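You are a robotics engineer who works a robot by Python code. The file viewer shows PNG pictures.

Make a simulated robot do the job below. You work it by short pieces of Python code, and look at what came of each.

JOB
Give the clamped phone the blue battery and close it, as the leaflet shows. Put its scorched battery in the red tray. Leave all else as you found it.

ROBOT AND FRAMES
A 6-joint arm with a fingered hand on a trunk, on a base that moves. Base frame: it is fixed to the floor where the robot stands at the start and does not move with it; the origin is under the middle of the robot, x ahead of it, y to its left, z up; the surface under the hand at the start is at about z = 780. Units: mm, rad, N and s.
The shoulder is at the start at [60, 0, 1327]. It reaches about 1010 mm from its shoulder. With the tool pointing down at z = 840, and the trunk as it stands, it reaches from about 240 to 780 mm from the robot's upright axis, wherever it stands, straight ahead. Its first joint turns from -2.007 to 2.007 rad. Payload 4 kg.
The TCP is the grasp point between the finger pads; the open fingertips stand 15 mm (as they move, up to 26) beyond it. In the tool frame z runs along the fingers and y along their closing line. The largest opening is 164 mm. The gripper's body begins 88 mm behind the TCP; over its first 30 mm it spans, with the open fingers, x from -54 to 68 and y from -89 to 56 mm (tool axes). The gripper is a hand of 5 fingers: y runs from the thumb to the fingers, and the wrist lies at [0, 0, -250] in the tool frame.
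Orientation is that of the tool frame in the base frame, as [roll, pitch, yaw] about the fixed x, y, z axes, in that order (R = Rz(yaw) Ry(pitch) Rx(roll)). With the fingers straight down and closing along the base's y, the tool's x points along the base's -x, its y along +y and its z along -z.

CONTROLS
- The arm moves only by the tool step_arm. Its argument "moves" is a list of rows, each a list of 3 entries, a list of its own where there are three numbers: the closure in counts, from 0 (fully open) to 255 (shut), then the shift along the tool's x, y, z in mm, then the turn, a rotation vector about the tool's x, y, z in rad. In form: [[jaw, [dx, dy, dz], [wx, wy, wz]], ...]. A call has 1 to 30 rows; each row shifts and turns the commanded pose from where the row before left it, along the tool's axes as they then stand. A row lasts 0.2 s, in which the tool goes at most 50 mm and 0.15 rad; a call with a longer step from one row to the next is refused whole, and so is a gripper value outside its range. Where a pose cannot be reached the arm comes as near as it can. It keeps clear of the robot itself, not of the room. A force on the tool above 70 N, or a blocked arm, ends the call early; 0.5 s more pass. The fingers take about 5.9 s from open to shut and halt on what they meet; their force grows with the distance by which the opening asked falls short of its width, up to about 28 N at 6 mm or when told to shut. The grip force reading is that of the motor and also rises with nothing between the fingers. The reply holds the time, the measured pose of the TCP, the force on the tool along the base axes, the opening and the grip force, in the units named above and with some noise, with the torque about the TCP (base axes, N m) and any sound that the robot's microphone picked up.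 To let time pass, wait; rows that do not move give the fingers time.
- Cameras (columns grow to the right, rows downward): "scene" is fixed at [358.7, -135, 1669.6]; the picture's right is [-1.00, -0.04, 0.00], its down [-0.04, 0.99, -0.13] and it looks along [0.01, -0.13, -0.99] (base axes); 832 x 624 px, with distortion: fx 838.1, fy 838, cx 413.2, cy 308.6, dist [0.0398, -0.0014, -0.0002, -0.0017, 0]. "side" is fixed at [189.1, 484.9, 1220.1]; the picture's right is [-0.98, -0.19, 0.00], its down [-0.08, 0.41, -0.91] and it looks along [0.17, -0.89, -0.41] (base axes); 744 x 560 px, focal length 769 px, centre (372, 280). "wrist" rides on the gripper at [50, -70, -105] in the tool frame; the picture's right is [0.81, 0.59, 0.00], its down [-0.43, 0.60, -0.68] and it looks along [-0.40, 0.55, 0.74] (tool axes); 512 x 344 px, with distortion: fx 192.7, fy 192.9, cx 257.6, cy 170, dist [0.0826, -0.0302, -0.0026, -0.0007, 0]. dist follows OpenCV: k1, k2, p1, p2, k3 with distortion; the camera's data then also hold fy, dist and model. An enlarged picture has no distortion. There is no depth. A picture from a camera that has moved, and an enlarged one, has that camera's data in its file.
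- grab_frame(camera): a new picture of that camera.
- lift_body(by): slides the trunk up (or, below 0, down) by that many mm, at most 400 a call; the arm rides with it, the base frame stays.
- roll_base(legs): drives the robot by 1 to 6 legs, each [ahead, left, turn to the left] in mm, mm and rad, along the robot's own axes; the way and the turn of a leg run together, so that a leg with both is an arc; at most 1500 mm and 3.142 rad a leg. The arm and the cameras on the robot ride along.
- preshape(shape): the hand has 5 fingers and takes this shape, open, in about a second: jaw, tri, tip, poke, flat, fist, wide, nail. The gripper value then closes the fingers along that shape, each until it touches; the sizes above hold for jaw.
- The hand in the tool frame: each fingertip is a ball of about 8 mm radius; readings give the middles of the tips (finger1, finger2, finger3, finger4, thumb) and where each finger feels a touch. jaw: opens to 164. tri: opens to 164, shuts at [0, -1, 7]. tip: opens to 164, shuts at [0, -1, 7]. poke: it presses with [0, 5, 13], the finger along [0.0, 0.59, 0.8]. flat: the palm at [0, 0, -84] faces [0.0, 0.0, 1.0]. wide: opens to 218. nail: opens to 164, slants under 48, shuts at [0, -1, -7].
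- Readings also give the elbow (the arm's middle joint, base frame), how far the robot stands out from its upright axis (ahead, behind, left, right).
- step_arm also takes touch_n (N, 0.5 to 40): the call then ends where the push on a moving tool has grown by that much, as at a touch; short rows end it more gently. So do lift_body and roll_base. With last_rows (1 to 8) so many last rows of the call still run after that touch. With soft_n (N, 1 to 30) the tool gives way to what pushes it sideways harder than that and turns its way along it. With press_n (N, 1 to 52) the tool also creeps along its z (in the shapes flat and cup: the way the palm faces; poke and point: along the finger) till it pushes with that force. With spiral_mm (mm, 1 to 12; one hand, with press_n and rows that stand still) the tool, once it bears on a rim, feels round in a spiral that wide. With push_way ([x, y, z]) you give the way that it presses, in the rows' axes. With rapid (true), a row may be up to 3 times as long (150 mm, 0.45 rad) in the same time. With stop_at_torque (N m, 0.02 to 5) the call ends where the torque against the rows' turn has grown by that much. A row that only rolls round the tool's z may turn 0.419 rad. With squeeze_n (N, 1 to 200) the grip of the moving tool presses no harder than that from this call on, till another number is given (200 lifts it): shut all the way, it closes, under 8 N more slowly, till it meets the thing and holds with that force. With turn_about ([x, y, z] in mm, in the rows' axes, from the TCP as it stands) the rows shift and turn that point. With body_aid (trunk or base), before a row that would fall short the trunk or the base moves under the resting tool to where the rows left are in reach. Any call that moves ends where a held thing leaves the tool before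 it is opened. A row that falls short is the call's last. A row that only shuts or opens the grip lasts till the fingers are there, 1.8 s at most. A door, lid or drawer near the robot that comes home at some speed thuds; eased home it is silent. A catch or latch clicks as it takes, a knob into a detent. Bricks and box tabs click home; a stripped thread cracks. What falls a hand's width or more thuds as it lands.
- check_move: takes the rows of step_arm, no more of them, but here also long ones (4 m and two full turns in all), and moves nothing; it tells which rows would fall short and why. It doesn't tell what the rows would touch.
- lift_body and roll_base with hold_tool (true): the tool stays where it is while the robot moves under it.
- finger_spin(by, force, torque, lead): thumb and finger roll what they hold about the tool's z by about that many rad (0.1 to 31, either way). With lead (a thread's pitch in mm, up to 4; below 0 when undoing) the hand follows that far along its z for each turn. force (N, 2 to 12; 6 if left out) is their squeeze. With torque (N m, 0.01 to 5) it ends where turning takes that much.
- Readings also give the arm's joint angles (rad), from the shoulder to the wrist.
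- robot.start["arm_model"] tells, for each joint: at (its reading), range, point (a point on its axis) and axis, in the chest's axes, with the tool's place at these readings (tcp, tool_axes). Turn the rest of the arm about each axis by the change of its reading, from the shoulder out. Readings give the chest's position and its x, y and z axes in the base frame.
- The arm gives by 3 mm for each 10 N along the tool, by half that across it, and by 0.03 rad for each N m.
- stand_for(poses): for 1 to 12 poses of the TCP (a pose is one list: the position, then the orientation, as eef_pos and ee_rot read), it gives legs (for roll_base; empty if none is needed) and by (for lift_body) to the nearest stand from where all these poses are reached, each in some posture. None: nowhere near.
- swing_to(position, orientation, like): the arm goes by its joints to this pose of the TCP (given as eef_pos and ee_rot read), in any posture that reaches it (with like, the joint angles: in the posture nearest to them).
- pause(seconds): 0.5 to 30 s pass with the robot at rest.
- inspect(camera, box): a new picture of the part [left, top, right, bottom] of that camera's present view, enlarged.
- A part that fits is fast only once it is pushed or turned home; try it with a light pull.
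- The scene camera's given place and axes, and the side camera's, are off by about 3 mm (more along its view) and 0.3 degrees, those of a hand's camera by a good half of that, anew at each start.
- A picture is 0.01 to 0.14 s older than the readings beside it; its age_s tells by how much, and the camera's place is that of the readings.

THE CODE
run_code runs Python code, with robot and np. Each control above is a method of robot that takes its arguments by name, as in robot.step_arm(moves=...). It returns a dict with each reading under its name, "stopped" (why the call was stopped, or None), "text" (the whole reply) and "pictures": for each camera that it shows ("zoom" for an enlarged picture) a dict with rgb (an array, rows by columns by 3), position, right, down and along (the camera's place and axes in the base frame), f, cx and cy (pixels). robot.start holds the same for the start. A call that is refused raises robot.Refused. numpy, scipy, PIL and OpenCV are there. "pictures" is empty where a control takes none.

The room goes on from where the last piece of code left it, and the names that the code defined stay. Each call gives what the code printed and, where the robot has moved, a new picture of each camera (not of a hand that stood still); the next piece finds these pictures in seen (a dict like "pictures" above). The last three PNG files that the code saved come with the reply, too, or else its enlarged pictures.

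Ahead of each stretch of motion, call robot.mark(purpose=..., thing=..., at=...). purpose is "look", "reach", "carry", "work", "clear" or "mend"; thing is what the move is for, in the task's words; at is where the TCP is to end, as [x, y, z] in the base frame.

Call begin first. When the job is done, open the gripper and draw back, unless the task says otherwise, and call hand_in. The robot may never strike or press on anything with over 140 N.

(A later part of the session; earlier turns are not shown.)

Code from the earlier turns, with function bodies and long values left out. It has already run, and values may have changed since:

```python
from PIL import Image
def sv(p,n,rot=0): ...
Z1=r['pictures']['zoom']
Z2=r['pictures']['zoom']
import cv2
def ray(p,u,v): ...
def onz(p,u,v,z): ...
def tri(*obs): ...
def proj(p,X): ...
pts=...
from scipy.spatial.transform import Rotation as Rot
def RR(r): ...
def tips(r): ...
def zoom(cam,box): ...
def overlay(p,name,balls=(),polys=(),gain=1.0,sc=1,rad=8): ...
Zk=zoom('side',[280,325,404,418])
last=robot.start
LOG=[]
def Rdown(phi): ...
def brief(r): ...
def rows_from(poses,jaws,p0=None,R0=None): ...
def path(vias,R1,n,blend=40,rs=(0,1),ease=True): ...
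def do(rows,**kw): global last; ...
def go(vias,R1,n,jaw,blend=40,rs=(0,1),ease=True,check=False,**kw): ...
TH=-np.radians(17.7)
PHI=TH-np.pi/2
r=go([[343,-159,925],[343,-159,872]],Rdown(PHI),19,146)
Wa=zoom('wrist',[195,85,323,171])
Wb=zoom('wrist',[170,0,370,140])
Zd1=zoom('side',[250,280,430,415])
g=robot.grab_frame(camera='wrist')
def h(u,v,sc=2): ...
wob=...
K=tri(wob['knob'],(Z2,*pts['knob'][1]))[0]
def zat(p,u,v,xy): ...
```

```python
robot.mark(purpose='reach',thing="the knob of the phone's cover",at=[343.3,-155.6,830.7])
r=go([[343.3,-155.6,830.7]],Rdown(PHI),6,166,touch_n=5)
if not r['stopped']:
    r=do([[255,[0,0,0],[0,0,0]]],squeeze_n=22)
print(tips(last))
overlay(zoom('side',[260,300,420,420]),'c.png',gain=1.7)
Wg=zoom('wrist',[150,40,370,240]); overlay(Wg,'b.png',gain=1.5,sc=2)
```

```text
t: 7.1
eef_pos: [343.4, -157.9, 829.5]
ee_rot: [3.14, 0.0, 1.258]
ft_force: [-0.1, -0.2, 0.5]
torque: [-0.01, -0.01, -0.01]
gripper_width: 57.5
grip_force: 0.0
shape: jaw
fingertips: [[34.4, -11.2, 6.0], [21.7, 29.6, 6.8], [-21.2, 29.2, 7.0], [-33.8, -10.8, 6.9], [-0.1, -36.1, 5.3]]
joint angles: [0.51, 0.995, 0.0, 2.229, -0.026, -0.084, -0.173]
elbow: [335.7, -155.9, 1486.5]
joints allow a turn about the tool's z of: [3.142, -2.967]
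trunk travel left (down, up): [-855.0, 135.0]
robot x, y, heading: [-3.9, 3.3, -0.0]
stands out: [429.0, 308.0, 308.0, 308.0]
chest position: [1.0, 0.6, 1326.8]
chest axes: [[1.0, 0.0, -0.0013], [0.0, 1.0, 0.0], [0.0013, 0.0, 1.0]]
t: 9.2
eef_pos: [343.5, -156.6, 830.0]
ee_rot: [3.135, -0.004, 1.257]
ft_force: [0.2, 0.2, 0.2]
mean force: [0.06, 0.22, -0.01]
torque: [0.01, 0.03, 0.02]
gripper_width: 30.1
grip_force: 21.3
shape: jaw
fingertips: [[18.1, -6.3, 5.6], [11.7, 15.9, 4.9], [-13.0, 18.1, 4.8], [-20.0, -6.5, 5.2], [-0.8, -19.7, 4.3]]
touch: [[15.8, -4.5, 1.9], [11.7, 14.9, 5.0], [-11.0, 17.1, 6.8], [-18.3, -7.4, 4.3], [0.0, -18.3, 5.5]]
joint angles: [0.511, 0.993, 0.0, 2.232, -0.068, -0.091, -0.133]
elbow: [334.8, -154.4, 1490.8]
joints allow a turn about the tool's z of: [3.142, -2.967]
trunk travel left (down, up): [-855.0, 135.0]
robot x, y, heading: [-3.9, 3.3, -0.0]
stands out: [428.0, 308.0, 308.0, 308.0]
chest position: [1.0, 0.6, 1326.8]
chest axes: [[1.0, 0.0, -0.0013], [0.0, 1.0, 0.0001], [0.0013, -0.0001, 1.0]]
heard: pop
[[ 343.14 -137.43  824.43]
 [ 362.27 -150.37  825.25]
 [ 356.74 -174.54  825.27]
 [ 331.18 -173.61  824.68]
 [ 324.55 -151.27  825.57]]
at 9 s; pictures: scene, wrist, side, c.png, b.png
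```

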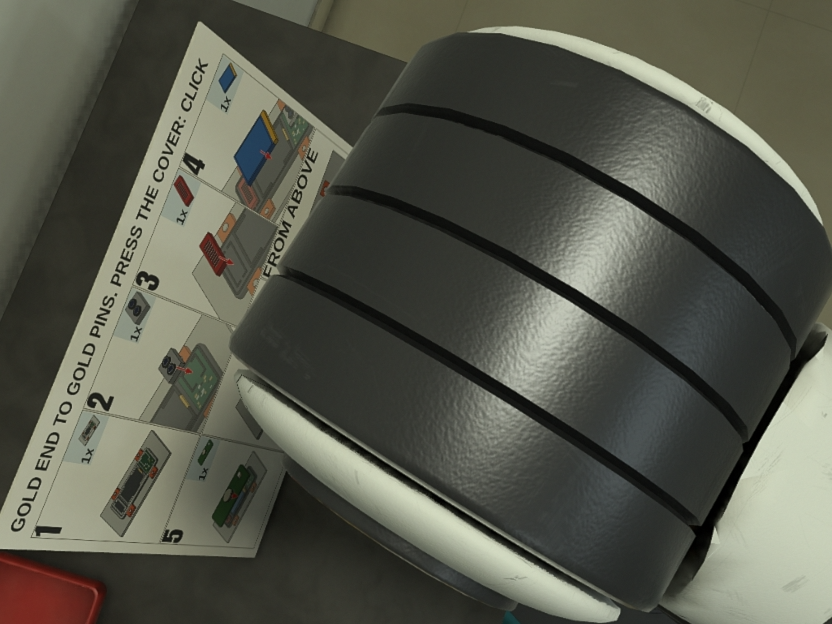

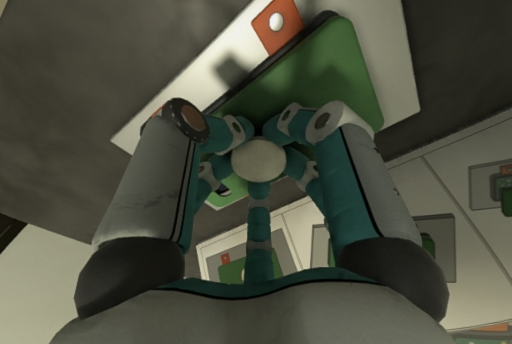

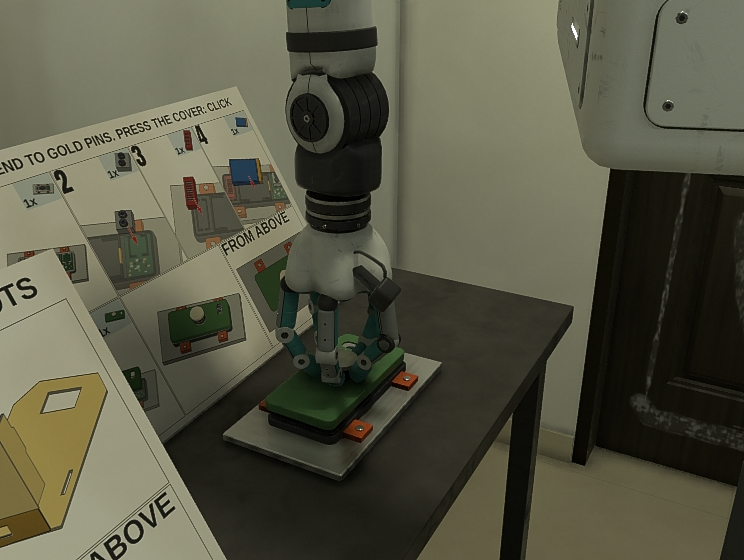

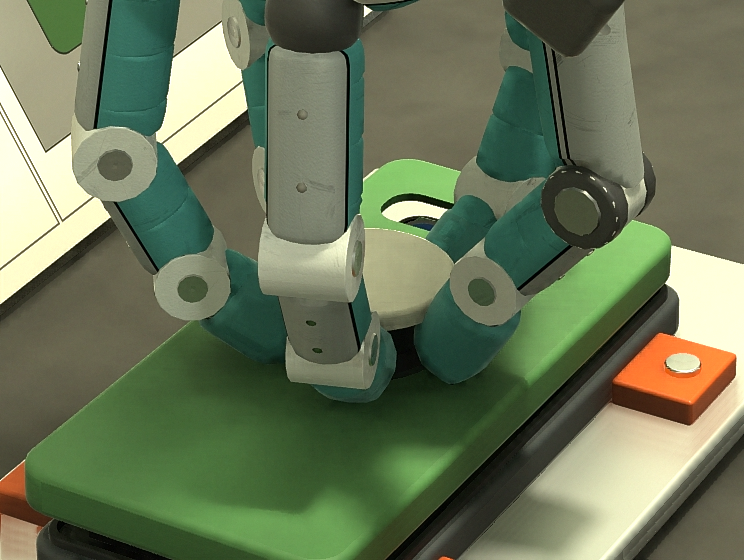

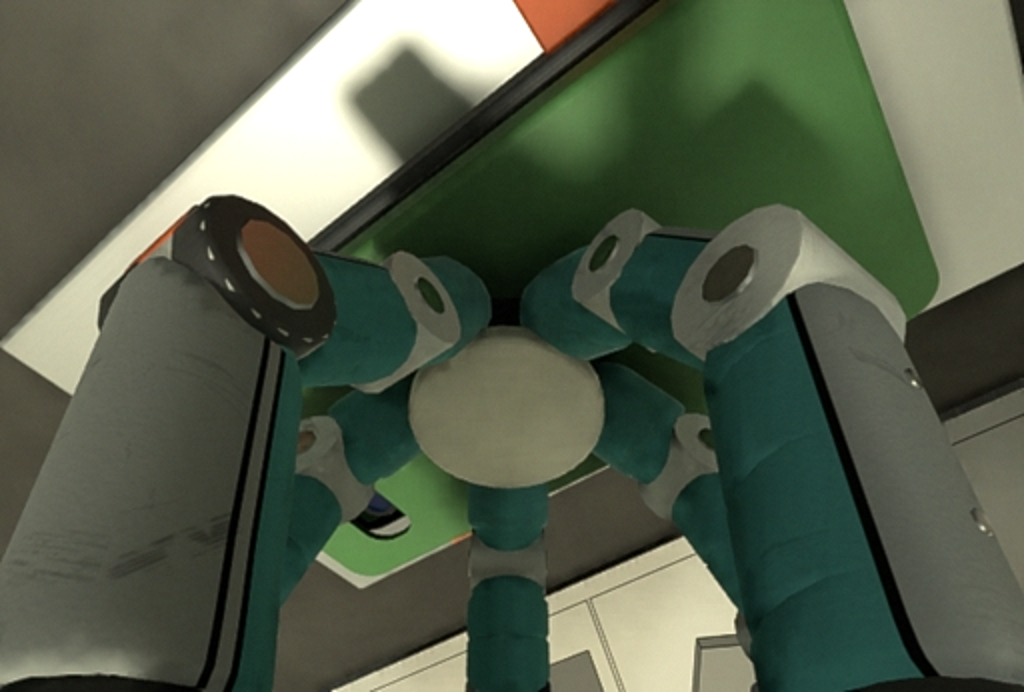

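```python
A=np.array([np.cos(TH),np.sin(TH),0]); B=np.array([-np.sin(TH),np.cos(TH),0]); ZZ=np.array([0,0,1.])
C0=np.array([343.5,-156.2,0])
def ab(a,b,z): return C0+a*A+b*B+z*ZZ
def toab(X): X=np.array(X)-C0; return np.array([X@A,X@B,X@ZZ]).T
robot.mark(purpose='carry',thing="the phone's cover",at=list(ab(-10,-222,800)))
p=np.array(last['eef_pos'])
r=go([p+[0,0,40],ab(-10,-222,870),ab(-10,-222,812)],None,16,255,blend=22)
overlay(zoom('side',[280,250,520,430]),'c.png',gain=1.7)
```

```text
t: 11.0
eef_pos: [319.9, -214.2, 869.3]
ee_rot: [3.134, 0.003, 1.26]
ft_force: [0.7, 0.1, 0.0]
torque: [-0.01, -0.01, 0.03]
gripper_width: 30.8
grip_force: 21.7
shape: jaw
fingertips: [[18.1, -6.3, 5.6], [11.7, 15.9, 4.9], [-13.0, 18.1, 4.8], [-20.0, -6.5, 5.2], [-0.8, -19.7, 4.3]]
touch: [[16.5, -4.9, 2.0], [11.4, 14.8, 5.9], [-11.2, 17.6, 5.7], [-19.0, -4.9, 4.9], [-0.3, -18.8, 5.2]]
joint angles: [0.695, 0.874, 0.0, 2.267, -0.276, -0.009, -0.106]
elbow: [288.6, -189.7, 1523.6]
out of reach, approached as far as the arm can: row 7 (row 7: the arm can't take that pose from this posture; short by 28.0 mm and 0.0 rad)
joints allow a turn about the tool's z of: [6.109, -5.411]
trunk travel left (down, up): [-855.0, 135.0]
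robot x, y, heading: [-3.9, 3.3, -0.0]
stands out: [388.0, 308.0, 308.0, 308.0]
chest position: [0.7, 0.3, 1326.8]
chest axes: [[1.0, 0.0001, -0.001], [-0.0001, 1.0, 0.0003], [0.001, -0.0003, 1.0]]
at 11 s; pictures: scene, wrist, side, c.png
```

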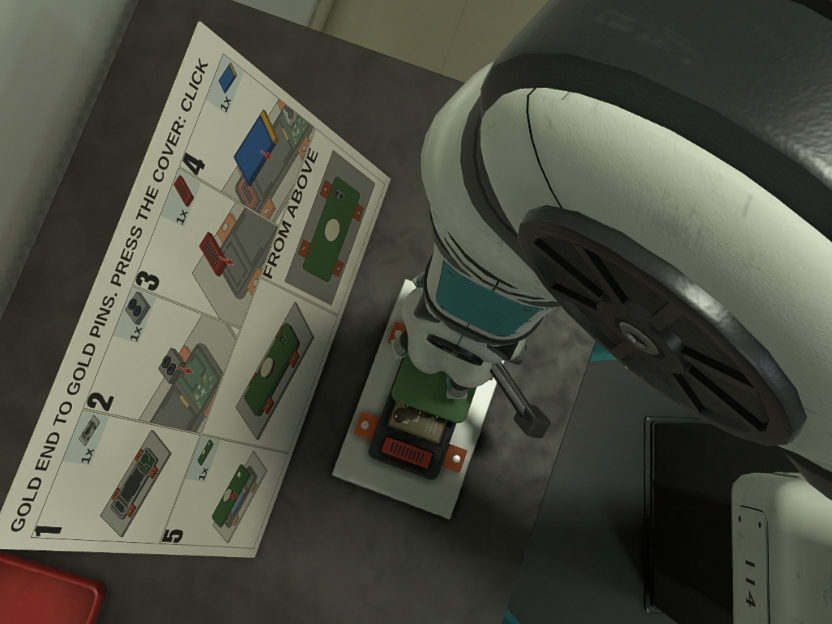

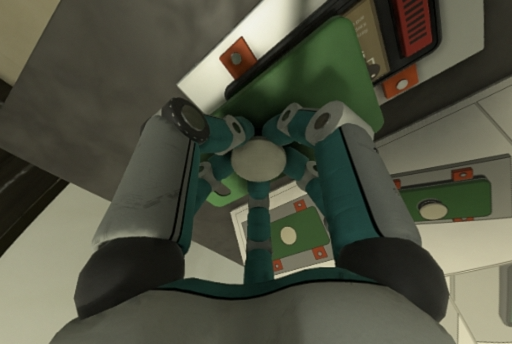

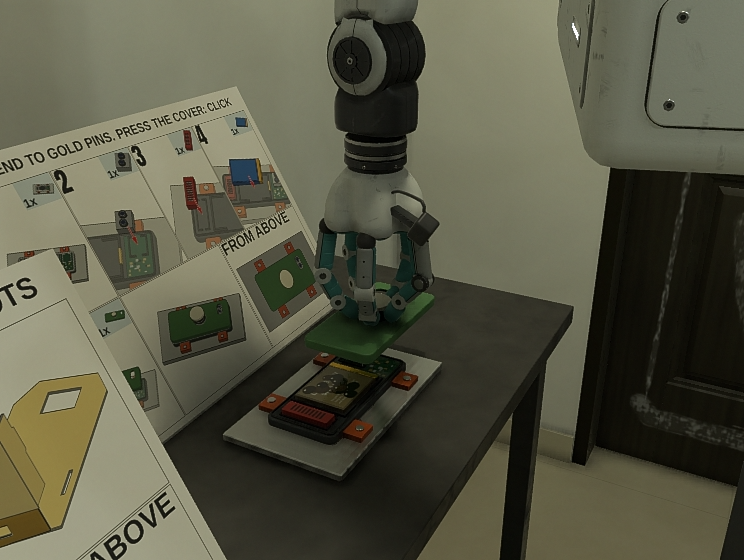

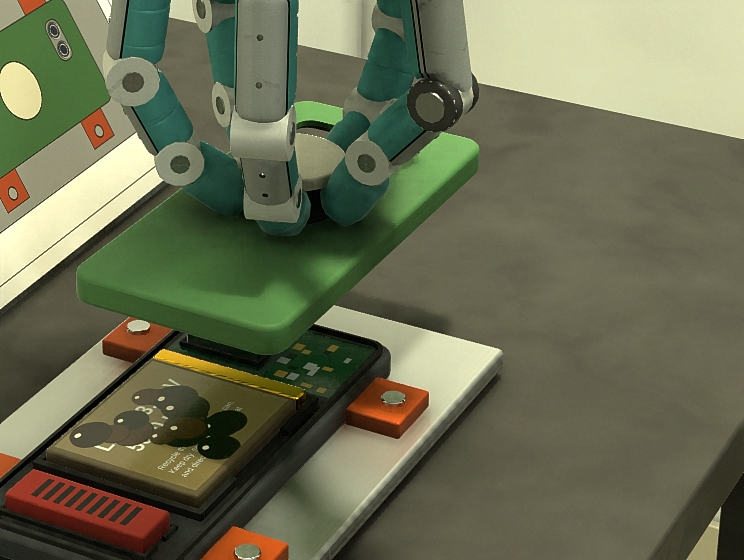

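```python
AM=robot.start['arm_model']
def fk(q,chest):
    R=np.eye(3); t=np.zeros(3); P=[]
    for i in range(7):
        ax=np.array(AM['axis'][i]); pt=np.array(AM['point'][i])
        P.append(R@pt+t+chest)
        if np.linalg.norm(ax)<.5: continue
        Q=Rot.from_rotvec(ax/np.linalg.norm(ax)*(q[i]-AM['at'][i])).as_matrix()
        t=t+R@(pt-Q@pt); R=R@Q
    return R@np.array(AM['tcp'])+t+chest, R@np.array(AM['tool_axes']).T, np.array(P)
from scipy.optimize import least_squares
def ik(p,R,chest,q0):
    def f(q):
        a,Q,_=fk(q,chest); return np.r_[a-p,300*Rot.from_matrix(Q.T@R).as_rotvec(),2*q[4],q[2]]
    s=least_squares(f,q0); return s.x,np.linalg.norm(s.fun[:6])
print(fk(last['joint angles'],np.array(last['chest position']))[0])
for dz in (0,-120,-170,-220):
    print(dz)
    for nm,p in dict(now=np.array(last['eef_pos']),bat=ab(0,10,800),up=ab(0,10,900),hi=ab(0,10,1100),cov=ab(-10,-222,800),tray=np.array([740,90,820]),trayhi=np.array([740,90,1100]),blue=np.array([620,190,790])).items():
        q,e=ik(p,Rdown(PHI),np.array([1,0,1327+dz]),np.array(last['joint angles'])); print('  ',nm,q,round(e,1),fk(q,np.array([1,0,1327+dz]))[2][3])
```

```text
[ 319.81 -214.31  869.7 ]
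0
   now [ 0.69  0.88  0.    2.26  0.04  0.01 -0.42] 0.1 [ 288.28 -187.51 1523.32]
   bat [ 0.48  1.09 -0.    2.17  3.13  0.12 -3.3 ] 0.4 [ 354.26 -150.71 1456.02]
   up [ 0.48  0.77  0.    2.35  0.03  0.02 -0.2 ] 0.0 [ 303.77 -124.15 1553.25]
   hi [ 0.48  0.11  0.    2.48 -3.14 -0.55  2.97] 0.1 [ 128.88  -33.76 1673.81]
   cov [ 1.06  1.12 -0.    1.91  0.    0.12 -0.75] 0.0 [ 224.44 -289.78 1446.96]
   tray [-0.13  1.52 -0.    0.76  0.    0.86  0.44] 0.0 [ 411.81   47.37 1305.5 ]
   trayhi [-0.13  0.94 -0.    1.11  0.    1.09  0.44] 0.0 [ 366.63   41.52 1502.45]
   blue [-0.33  1.34  0.    1.27  3.14 -0.53 -2.51] 0.1 [ 394.45  114.24 1369.14]
-120
   now [ 0.69  0.49 -0.    2.41 -3.14 -0.25  2.75] 0.2 [ 213.62 -125.76 1501.19]
   bat [ 0.48  0.7   0.    2.38  0.01  0.06 -0.18] 0.0 [ 289.8  -116.94 1451.05]
   up [ 0.48  0.36 -0.    2.47 -3.14 -0.31  2.97] 0.1 [ 204.3   -72.85 1523.2 ]
   hi [ 0.48 -0.18  0.    2.39  0.    0.93 -0.17] 0.0 [  38.58   13.02 1561.36]
   cov [ 1.06  0.78  0.    2.09 -3.14 -0.26  2.39] 0.2 [ 196.   -239.56 1429.92]
   tray [-0.13  1.22  0.    1.02  0.    0.9   0.44] 0.0 [ 402.4    46.18 1291.58]
   trayhi [-0.13  0.82  0.    1.02  0.    1.3   0.44] 0.0 [ 343.03   38.42 1418.97]
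   blue [-0.33  1.05  0.    1.48  0.    0.61  0.63] 0.0 [ 369.17  105.75 1348.14]
-170
   now [ 0.69  0.32  0.    2.43 -3.14 -0.38  2.75] 0.1 [ 175.38  -93.93 1479.32]
   bat [ 0.48  0.53  0.    2.43 -3.13 -0.18  2.96] 0.2 [ 249.72  -96.44 1441.22]
   up [ 0.48  0.2   0.    2.48 -3.14 -0.46  2.97] 0.1 [ 156.74  -48.2  1495.32]
   hi [ 0.48 -0.26 -0.    2.32  0.    1.07 -0.17] 0.0 [  14.45   25.51 1508.4 ]
   cov [ 1.06  0.65 -0.    2.14 -3.14 -0.35  2.39] 0.1 [ 179.79 -210.68 1415.71]
   tray [-0.13  1.12  0.    1.08  0.    0.94  0.44] 0.0 [ 392.44   44.88 1275.32]
   trayhi [-0.13  0.8  -0.    0.93  0.    1.41  0.44] 0.0 [ 337.99   37.75 1375.65]
   blue [-0.33  0.94  0.    1.53  0.    0.67  0.63] 0.0 [ 352.92  100.27 1332.55]
-220
   now [ 0.69  0.17 -0.    2.44 -3.14 -0.53  2.76] 0.1 [ 136.68  -61.72 1448.17]
   bat [ 0.48  0.36 -0.    2.47 -3.14 -0.31  2.97] 0.1 [ 204.3   -72.85 1423.2 ]
   up [ 0.48  0.05 -0.    2.48 -3.14 -0.62  2.97] 0.1 [ 111.12  -24.56 1457.65]
   hi [ 0.48 -0.31 -0.    2.24  0.    1.21 -0.17] 0.0 [  -1.8    33.93 1455.19]
   cov [ 1.06  0.51 -0.    2.17 -3.14 -0.46  2.39] 0.1 [ 161.93 -178.88 1395.73]
   tray [-0.13  1.03 -0.    1.1   0.    1.    0.44] 0.0 [ 380.95   43.39 1254.12]
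   trayhi [-0.13  0.8   0.    0.81  0.    1.53  0.44] 0.0 [ 337.91   37.72 1325.76]
   blue [-0.33  0.84  0.    1.56  0.    0.74  0.63] 0.0 [ 334.71   94.13 1312.75]
at 11 s; pictures: none, as the robot has not moved
```

```python
robot.mark(purpose='carry',thing="the phone's cover",at=list(ab(-10,-222,800)))
last=robot.lift_body(by=-160,hold_tool=True); brief(last)
if not last['stopped'] and last['joint angles'][5]>0.15:
    r=go([ab(-10,-222,862),ab(-10,-222,814)],Rdown(PHI),11,255,blend=30)
overlay(zoom('side',[330,250,530,400]),'c.png',gain=1.7)
```

```text
t: 13.2
eef_pos: [321.2, -215.7, 868.0]
ee_rot: [3.134, 0.002, 1.259]
ft_force: [-0.2, -0.9, 0.7]
torque: [0.01, -0.01, -0.03]
gripper_width: 30.8
grip_force: 21.7
shape: jaw
fingertips: [[18.1, -6.3, 5.6], [11.5, 17.8, 5.3], [-13.8, 18.6, 4.7], [-20.0, -6.5, 5.2], [0.7, -18.9, 4.8]]
touch: [[16.2, -4.2, 2.3], [10.9, 15.3, 5.6], [-11.6, 17.6, 6.0], [-19.0, -5.1, 3.7], [1.2, -18.0, 6.2]]
joint angles: [0.693, 0.867, 0.0, 2.269, -0.332, -0.003, -0.049]
elbow: [287.6, -187.4, 1523.9]
out of reach, approached as far as the arm can: row 1
trunk travel left (down, up): [-852.0, 138.0]
robot x, y, heading: [-3.9, 3.3, -0.0]
stands out: [387.0, 308.0, 308.0, 308.0]
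chest position: [0.6, -0.5, 1325.4]
chest axes: [[1.0, 0.0, -0.001], [0.0, 1.0, 0.0003], [0.001, -0.0003, 1.0]]
at 13 s; pictures: scene, wrist, side, c.png
```

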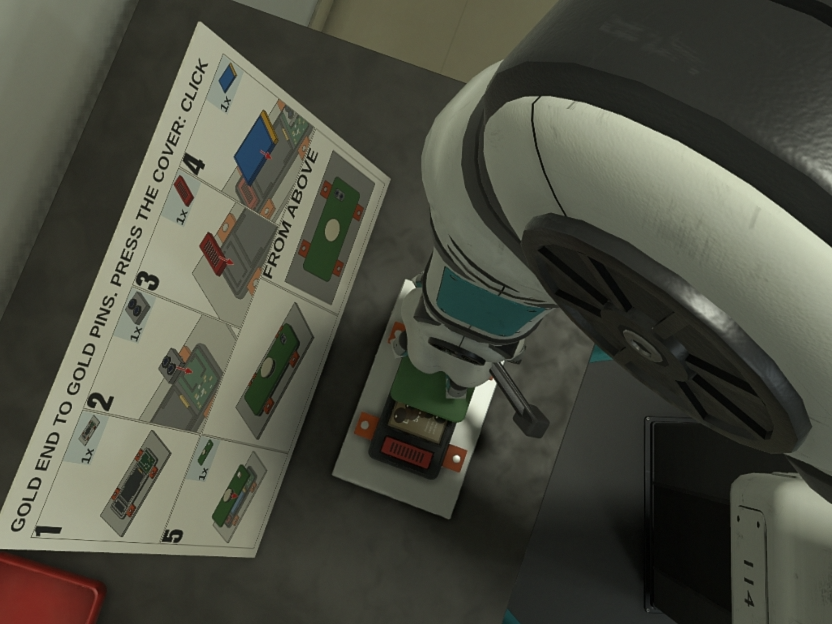

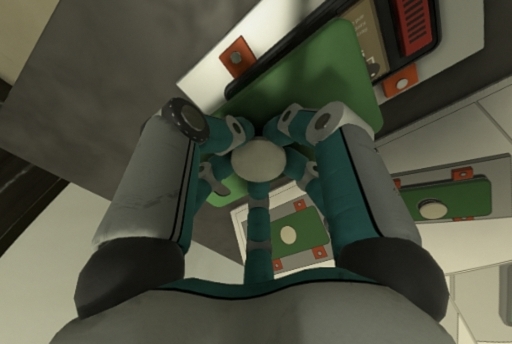

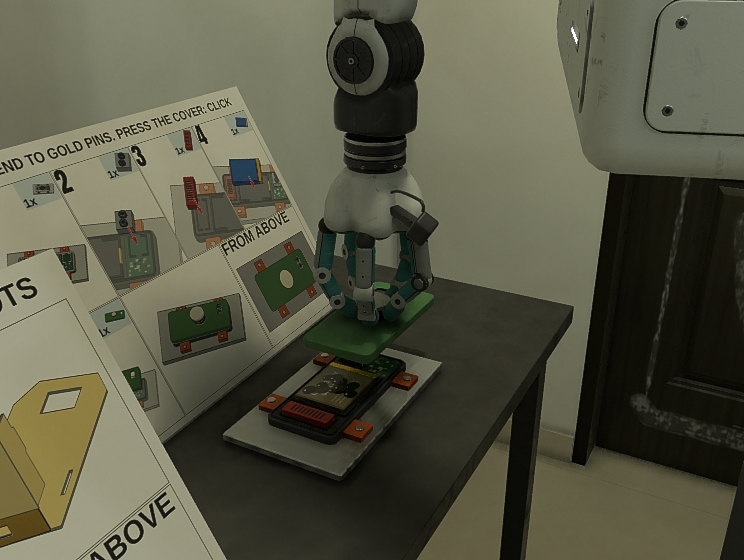

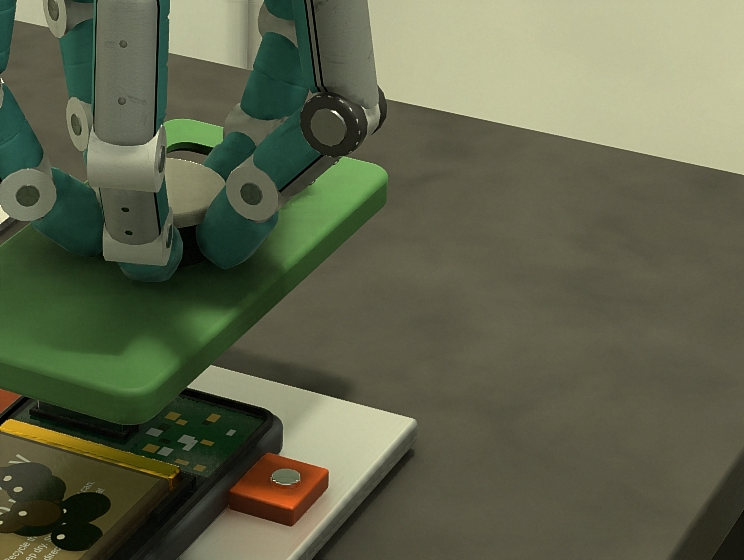

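```python
def ik(p,R,chest,q0):
    q0=np.array(q0,float).copy(); q0[6]+=q0[4]; q0[4]=0; q0[5]=max(q0[5],.3)
    def f(q):
        a,Q,_=fk(q,chest); return np.r_[a-p,300*Rot.from_matrix(Q.T@R).as_rotvec(),5*q[4],q[2]]
    lo=np.full(7,-9.);hi=np.full(7,9.);lo[4]=-1.5;hi[4]=1.5
    s=least_squares(f,q0,bounds=(lo,hi)); return s.x,np.linalg.norm(s.fun[:6])
go([ab(-10,-222,862),ab(-10,-222,814)],Rdown(PHI),11,255,blend=30,check=True)
ch=np.array(last['chest position']); q0=np.array(last['joint angles'])
q1,e=ik(ab(-10,-222,845),Rdown(PHI),ch,q0); print(q1,e)
ps=[]
for t in np.arange(1,11)/10:
    s=0.5-0.5*np.cos(np.pi*t); a,Q,_=fk(q0+(q1-q0)*s,ch); ps.append((a,Q)); print(toab(a),Q[:,2])
a,Q,_=fk(q0,ch)
rows=rows_from(ps,[255]*10,a,Q)
print(robot.check_move(moves=rows)['text'])
```

```text
28.058080541022406 0.0009746633543839737
every row is in reach
fingertips at the last pose, as now bent (base frame): [[266.0, -345.0, 810.0], [286.0, -358.0, 810.0], [280.0, -382.0, 810.0], [253.0, -381.0, 810.0], [248.0, -358.0, 810.0]]
[ 1.06  0.99  0.    1.99  0.    0.16 -0.75] 0.000622360112155463
[ -3.54 -67.12 869.85] [ 0.01 -0.01 -1.  ]
[ -1.78 -78.46 867.82] [ 0.   -0.01 -1.  ]
[  0.21 -96.16 864.73] [ 0.   -0.01 -1.  ]
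[   1.43 -118.5   860.96] [-0.   -0.01 -1.  ]
[   1.19 -143.21  856.93] [-0.01 -0.01 -1.  ]
[  -0.63 -167.79  853.06] [-0.01 -0.01 -1.  ]
[  -3.56 -189.8   849.7 ] [-0.01 -0.01 -1.  ]
[  -6.71 -207.14  847.14] [-0. -0. -1.]
[  -9.11 -218.2   845.54] [-0. -0. -1.]
[ -10. -222.  845.] [-0. -0. -1.]
every row is in reach
fingertips at the last pose, as now bent (base frame): [[266.0, -346.0, 839.0], [287.0, -358.0, 839.0], [281.0, -383.0, 839.0], [254.0, -382.0, 839.0], [249.0, -359.0, 839.0]]
at 13 s; pictures: scene, wrist, side
```

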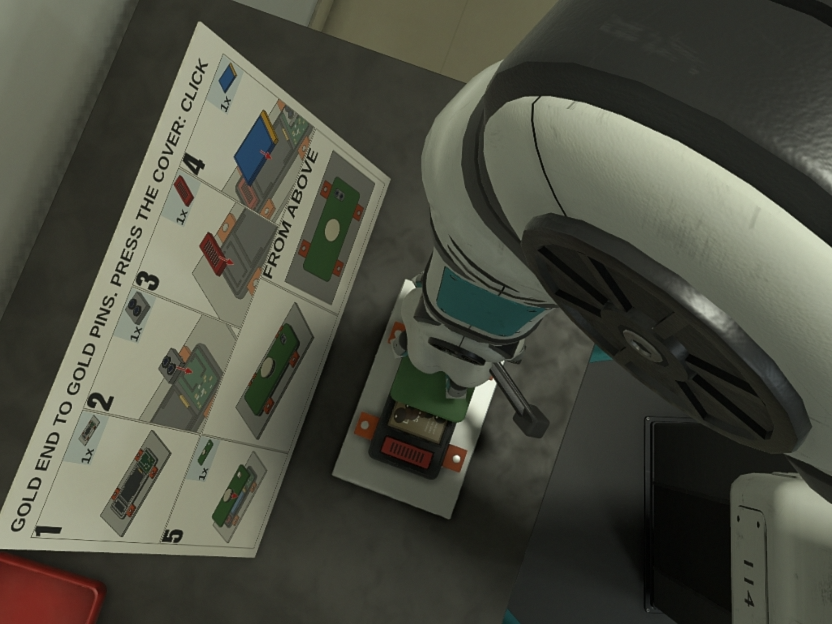

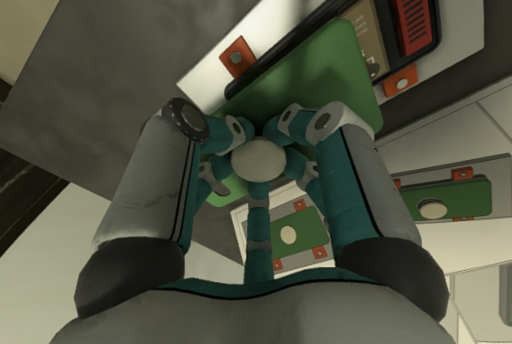

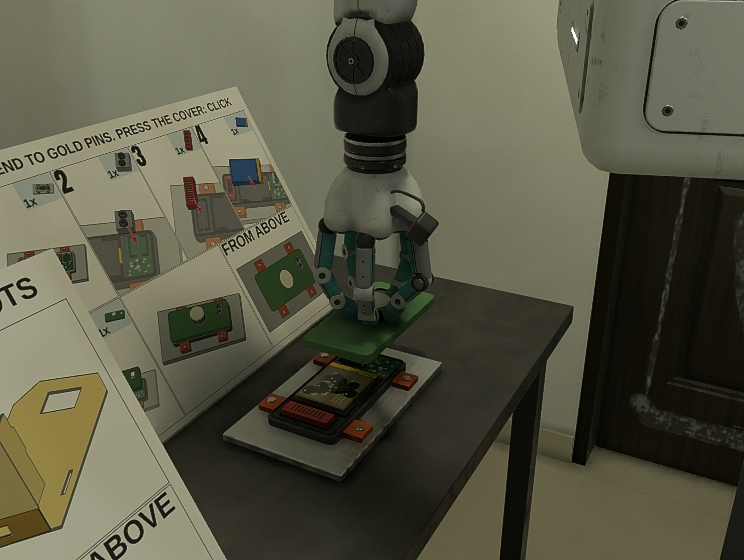

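```python
robot.mark(purpose='carry',thing="the phone's cover",at=list(ab(-10,-222,802)))
ps2=ps[:8]+[(ps[8][0]-[0,0,5],ps[8][1]),(ab(-10,-222,830),Rdown(PHI)),(ab(-10,-222,820),Rdown(PHI)),(ab(-10,-222,815),Rdown(PHI))]
rows=rows_from(ps2,[255]*len(ps2),a,Q)
t=robot.check_move(moves=rows)['text']; print(t)
if t.startswith('every'):
    r=do(rows)
    if 'out of reach' not in r['text'] and not r['stopped']:
        r=do([[255,[0,0,2],[0,0,0]]]*10,touch_n=2.5)
overlay(zoom('side',[330,250,530,400]),'c.png',gain=1.7)
```

```text
every row is in reach
fingertips at the last pose, as now bent (base frame): [[267.0, -346.0, 809.0], [287.0, -358.0, 809.0], [281.0, -383.0, 809.0], [254.0, -381.0, 809.0], [249.0, -359.0, 809.0]]
t: 16.7
eef_pos: [266.0, -364.7, 813.5]
ee_rot: [-3.141, -0.004, 1.26]
ft_force: [0.0, 0.6, -0.4]
torque: [0.0, 0.01, -0.02]
gripper_width: 30.8
grip_force: 22.0
shape: jaw
fingertips: [[18.1, -6.3, 5.6], [11.5, 17.8, 5.3], [-13.8, 18.6, 4.7], [-20.5, -5.8, 5.3], [0.7, -18.9, 4.8]]
touch: [[16.1, -3.7, 1.2], [10.1, 15.7, 7.3], [-12.1, 18.1, 6.1], [-18.8, -4.2, 4.9], [1.2, -18.3, 5.7]]
joint angles: [1.058, 1.07, 0.0, 1.943, 0.033, 0.131, -0.778]
elbow: [220.1, -286.9, 1462.8]
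joints allow a turn about the tool's z of: [3.84, -2.269]
trunk travel left (down, up): [-853.0, 137.0]
robot x, y, heading: [-3.9, 3.3, -0.0]
stands out: [331.0, 308.0, 308.0, 424.0]
chest position: [1.3, -1.7, 1326.1]
chest axes: [[1.0, 0.0, -0.0007], [0.0, 1.0, 0.001], [0.0007, -0.001, 1.0]]
t: 18.6
eef_pos: [267.9, -365.0, 805.8]
ee_rot: [-3.141, -0.002, 1.26]
ft_force: [-0.6, -0.4, 0.1]
torque: [-0.06, -0.01, -0.02]
gripper_width: 30.8
grip_force: 21.7
shape: jaw
fingertips: [[18.1, -6.3, 5.6], [11.5, 17.8, 5.3], [-14.5, 19.4, 5.1], [-20.5, -5.8, 5.3], [0.7, -18.9, 4.8]]
touch: [[16.9, -4.0, 0.8], [10.9, 15.9, 7.2], [-11.5, 17.9, 5.9], [-19.2, -5.0, 4.2], [-0.4, -17.7, 5.1]]
joint angles: [1.056, 1.094, 0.0, 1.927, 0.023, 0.122, -0.768]
elbow: [226.0, -286.8, 1450.3]
joints allow a turn about the tool's z of: [3.84, -2.269]
trunk travel left (down, up): [-854.0, 136.0]
robot x, y, heading: [-3.9, 3.3, -0.0]
stands out: [332.0, 308.0, 308.0, 424.0]
chest position: [1.3, -1.7, 1326.0]
chest axes: [[1.0, 0.0, -0.0007], [0.0, 1.0, 0.001], [0.0007, -0.001, 1.0]]
stopped in row 7: the force on the tool changed by as much as was asked; the commanded pose now lies on the row's line, as far along as the tool got
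at 19 s; pictures: scene, wrist, side, c.png
```

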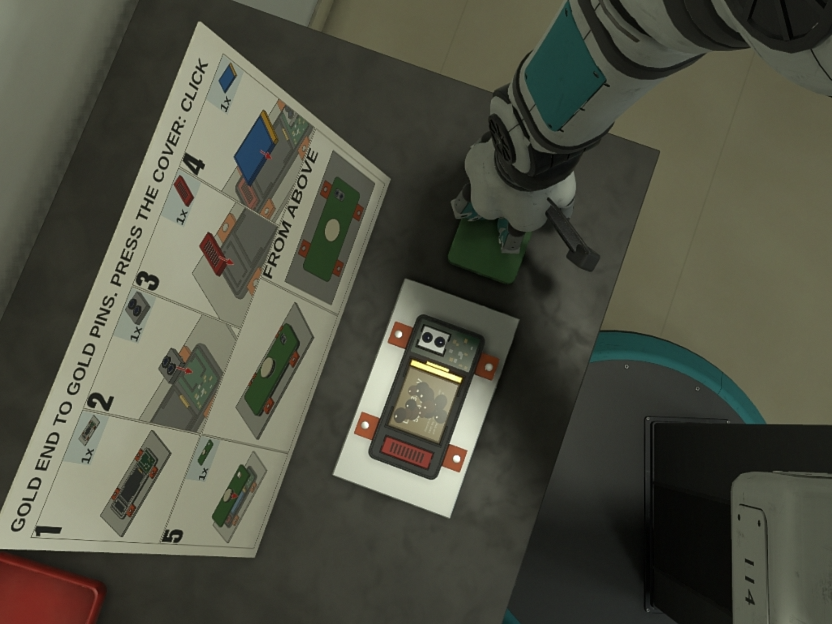

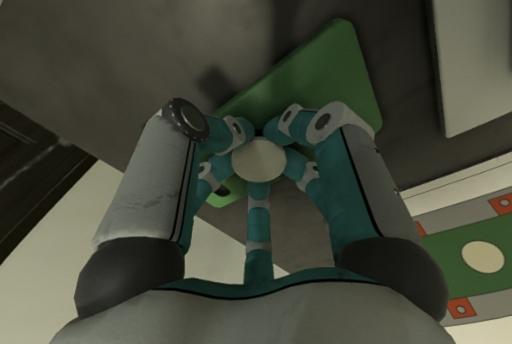

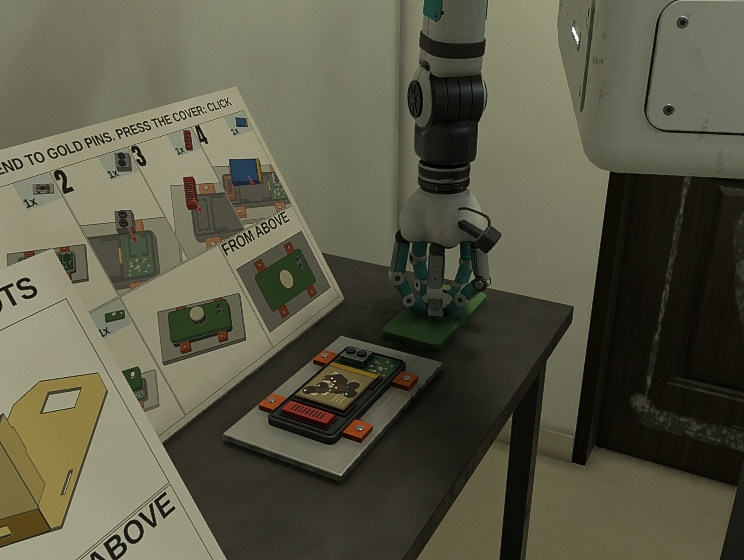

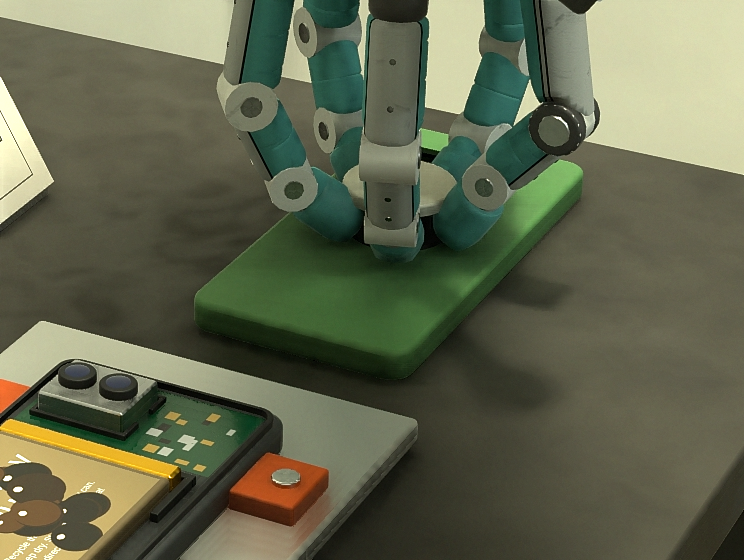

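```python
COVSET=last
Sb=zoom('scene',[352,345,502,458]); overlay(Sb,'a.png',gain=1.5)
Db=zoom('side',[275,343,399,436]); overlay(Db,'b.png',gain=2.2)
Lf=zoom('scene',[205,100,345,215]); im=Image.fromarray(np.clip(Lf['rgb']*1.8,0,255).astype(np.uint8)).rotate(-68,expand=True,resample=Image.BICUBIC); im.save('c.png')
Sall=zoom('scene',[310,265,550,530]); Dall=zoom('side',[210,310,460,490])
Wcov=zoom('wrist',[150,0,400,220])
```

```text
at 19 s; pictures: a.png, b.png, c.png
```

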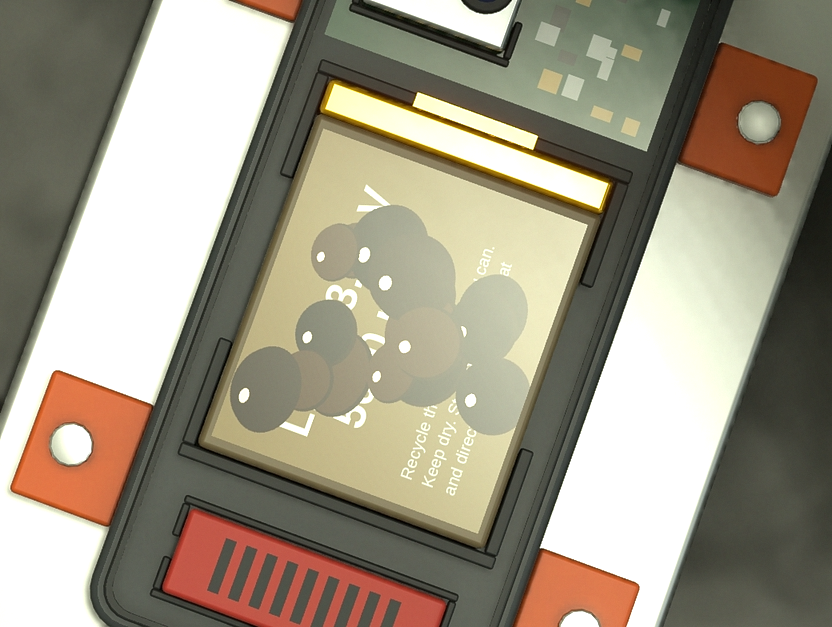

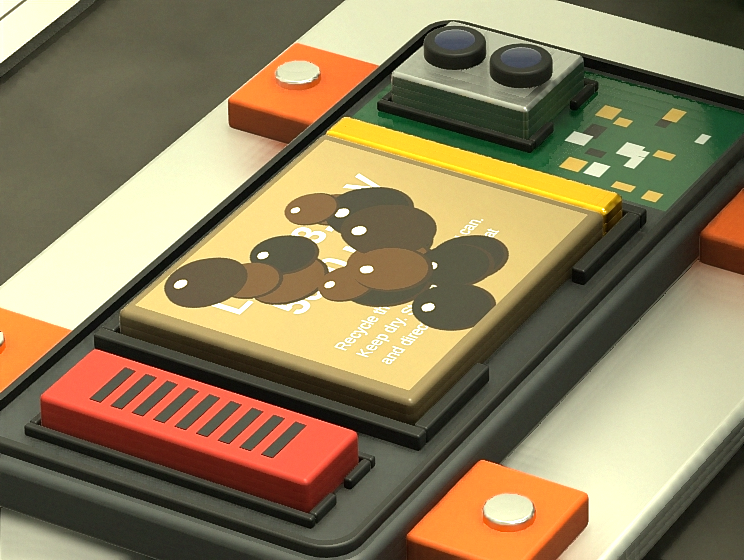

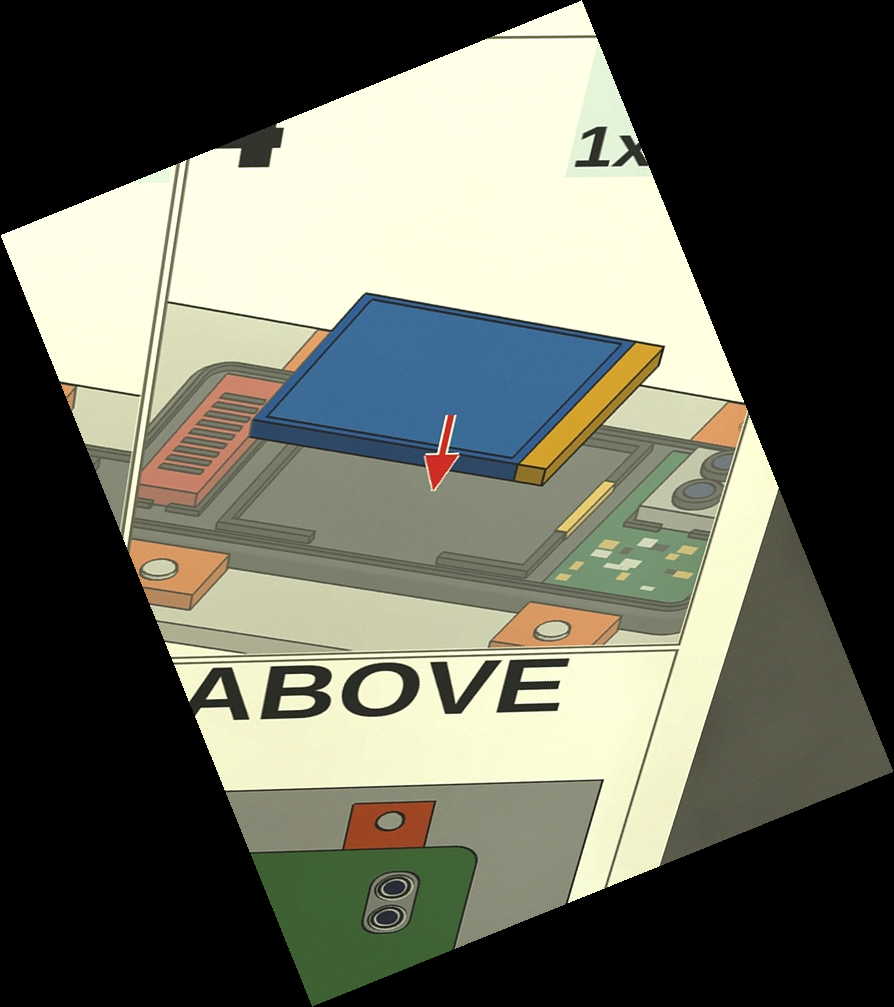

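```python
bp={'lab1':((324,129),(324,141)),'lab2':((587,224),(589,214)),'lab3':((477,534),(408,390)),'lab4':((211,437),(136,304)),
'top1':((330,81),(344,117)),'top2':((614,183),(622,195)),'top3':((483,549),(412,405)),'top4':((199,444),(120,311)),
'rib2':((632,172),(646,210)),'rib3':((492,569),(425,434)),'rib4':((178,453),(96,331)),'ribg1':((593,286),(585,271)),'ribg2':((533,453),(490,366)),
's2':((759,122),None),'s4':((71,444),None),'dot1':((244,395),(181,284)),'dot2':((470,400),(428,308)),'dot3':((321,257),(295,211))}
BP={}
for k,(a_,b_) in bp.items():
    if b_ is None: print(k,toab(onz(Sb,*a_,801))); continue
    X,e=tri((Sb,*a_),(Db,*b_)); BP[k]=X; print(k,toab(X),e)
print('floor',zat(Db,425,449,BP['rib3'][:2]),zat(Db,425,434,BP['rib3'][:2]),zat(Db,585,284,BP['ribg1'][:2]),zat(Db,585,271,BP['ribg1'][:2]))
for k,(a_,b_) in pts.items(): print(k,toab(tri((Z1,*a_),(Z2,*b_))[0]))
overlay(Dall,'a.png',gain=2.2); overlay(Sall,'b.png',gain=1.5)
```

```text
lab1 [ 26.06 -20.31 808.5 ] [1.46, 1.46]
lab2 [-25.67 -20.54 808.83] [1.6, 1.6]
lab3 [-25.73  39.56 809.27] [1.55, 1.55]
lab4 [ 25.78  39.55 809.43] [1.87, 1.87]
top1 [ 27.8  -29.23 808.15] [1.79, 1.79]
top2 [-27.61 -29.25 808.43] [1.35, 1.35]
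top3 [-27.72  41.75 808.4 ] [1.55, 1.55]
top4 [ 27.5   41.55 808.71] [1.79, 1.79]
rib2 [-30.33 -32.62 804.42] [1.46, 1.46]
rib3 [-31.02  44.4  805.61] [2.03, 2.03]
rib4 [ 30.54  44.41 805.59] [1.91, 1.91]
ribg1 [-30.59 -10.3  804.83] [1.46, 1.46]
ribg2 [-30.64  22.21 805.15] [1.62, 1.62]
s2 [-48.34 -49.02 801.  ]
s4 [ 51.41  50.84 801.  ]
dot1 [ 22.87  30.4  808.98] [1.73, 1.73]
dot2 [-16.31  17.13 808.82] [1.58, 1.58]
dot3 [ 18.37   1.95 808.76] [1.59, 1.59]
floor [ 325.51 -104.92  802.88] [ 325.47 -104.93  805.68] [ 309.79 -156.98  802.41] [ 309.79 -156.98  804.95]
plateA [  63.65 -108.16  792.11]
plateB [ -63.79 -108.62  792.1 ]
plateC [-63.68 108.51 792.86]
plateD [ 63.99 108.49 791.77]
knob [  0.15   0.05 829.94]
s1 [ 50.1  -49.63 800.55]
s2 [-49.71 -49.56 800.91]
s3 [-49.77  49.99 801.43]
s4 [ 49.8   49.9  801.64]
lens1 [ 20.45 -55.58 812.23]
lens2 [  6.71 -55.48 812.31]
at 19 s; pictures: a.png, b.png
```

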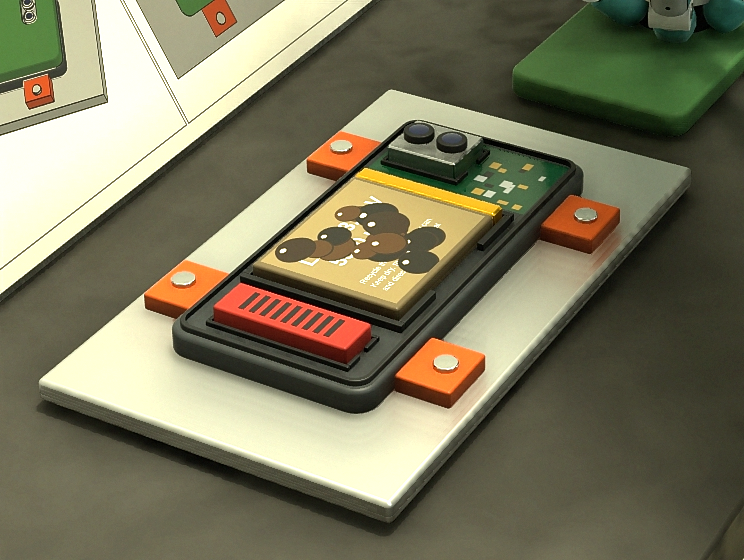

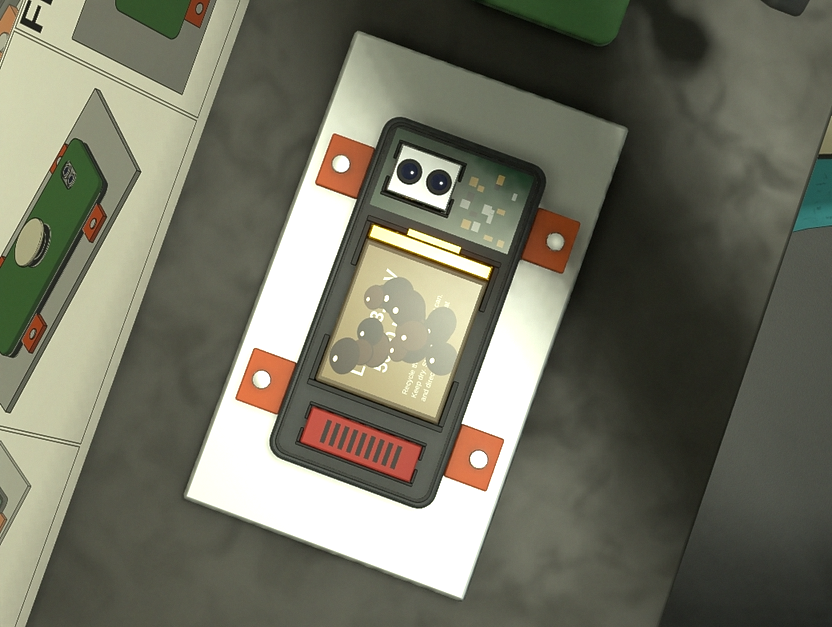

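```python
def rect(p,z,a0,a1,b0,b1,s=10,fr=None):
    aa,bb=np.meshgrid(np.arange(a0,a1,1/s),np.arange(b0,b1,1/s))
    o,ea,eb=(C0,A,B) if fr is None else fr
    X=o+aa[...,None]*ea+bb[...,None]*eb+z*np.cross(ea,eb)
    uv=proj(p,X.reshape(-1,3)).reshape(*aa.shape,2).astype(np.float32)
    return cv2.remap(p['rgb'],uv[...,0],uv[...,1],cv2.INTER_CUBIC)
def save(a,n,g=1,sc=1):
    im=Image.fromarray(np.clip(a.astype(float)*g,0,255).astype(np.uint8))
    if sc!=1: im=im.resize((im.width*sc,im.height*sc),Image.BICUBIC)
    im.save(n)
im=rect(Sb,804,-50,50,-40,50); save(im,'a.png',2.5)
pr=im[420:500].mean(axis=(0,2))
print([(round(-50+i/10,1),int(pr[i])) for i in range(100,260,4)])
print([(round(-50+i/10,1),int(pr[i])) for i in range(770,930,4)])
Dx=zoom('side',[250,370,374,463]); save(Dx['rgb'][180:460,90:620],'b.png',4,2)
save(Db['rgb'][0:400,380:744],'c.png',4,2)
```

```text
[(-40.0, 194), (-39.6, 194), (-39.2, 194), (-38.8, 195), (-38.4, 195), (-38.0, 195), (-37.6, 195), (-37.2, 195), (-36.8, 195), (-36.4, 217), (-36.0, 19), (-35.6, 38), (-35.2, 43), (-34.8, 52), (-34.4, 57), (-34.0, 56), (-33.6, 32), (-33.2, 47), (-32.8, 47), (-32.4, 41), (-32.0, 54), (-31.6, 56), (-31.2, 57), (-30.8, 58), (-30.4, 58), (-30.0, 58), (-29.6, 59), (-29.2, 59), (-28.8, 59), (-28.4, 59), (-28.0, 58), (-27.6, 59), (-27.2, 59), (-26.8, 59), (-26.4, 44), (-26.0, 61), (-25.6, 76), (-25.2, 84), (-24.8, 80), (-24.4, 155)]
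[(27.0, 117), (27.4, 121), (27.8, 83), (28.2, 89), (28.6, 69), (29.0, 58), (29.4, 49), (29.8, 37), (30.2, 50), (30.6, 57), (31.0, 60), (31.4, 61), (31.8, 61), (32.2, 61), (32.6, 61), (33.0, 61), (33.4, 62), (33.8, 61), (34.2, 61), (34.6, 59), (35.0, 59), (35.4, 51), (35.8, 52), (36.2, 53), (36.6, 32), (37.0, 45), (37.4, 60), (37.8, 67), (38.2, 42), (38.6, 42), (39.0, 35), (39.4, 99), (39.8, 142), (40.2, 173), (40.6, 193), (41.0, 202), (41.4, 203), (41.8, 203), (42.2, 203), (42.6, 203)]
at 19 s; pictures: a.png, b.png, c.png
```

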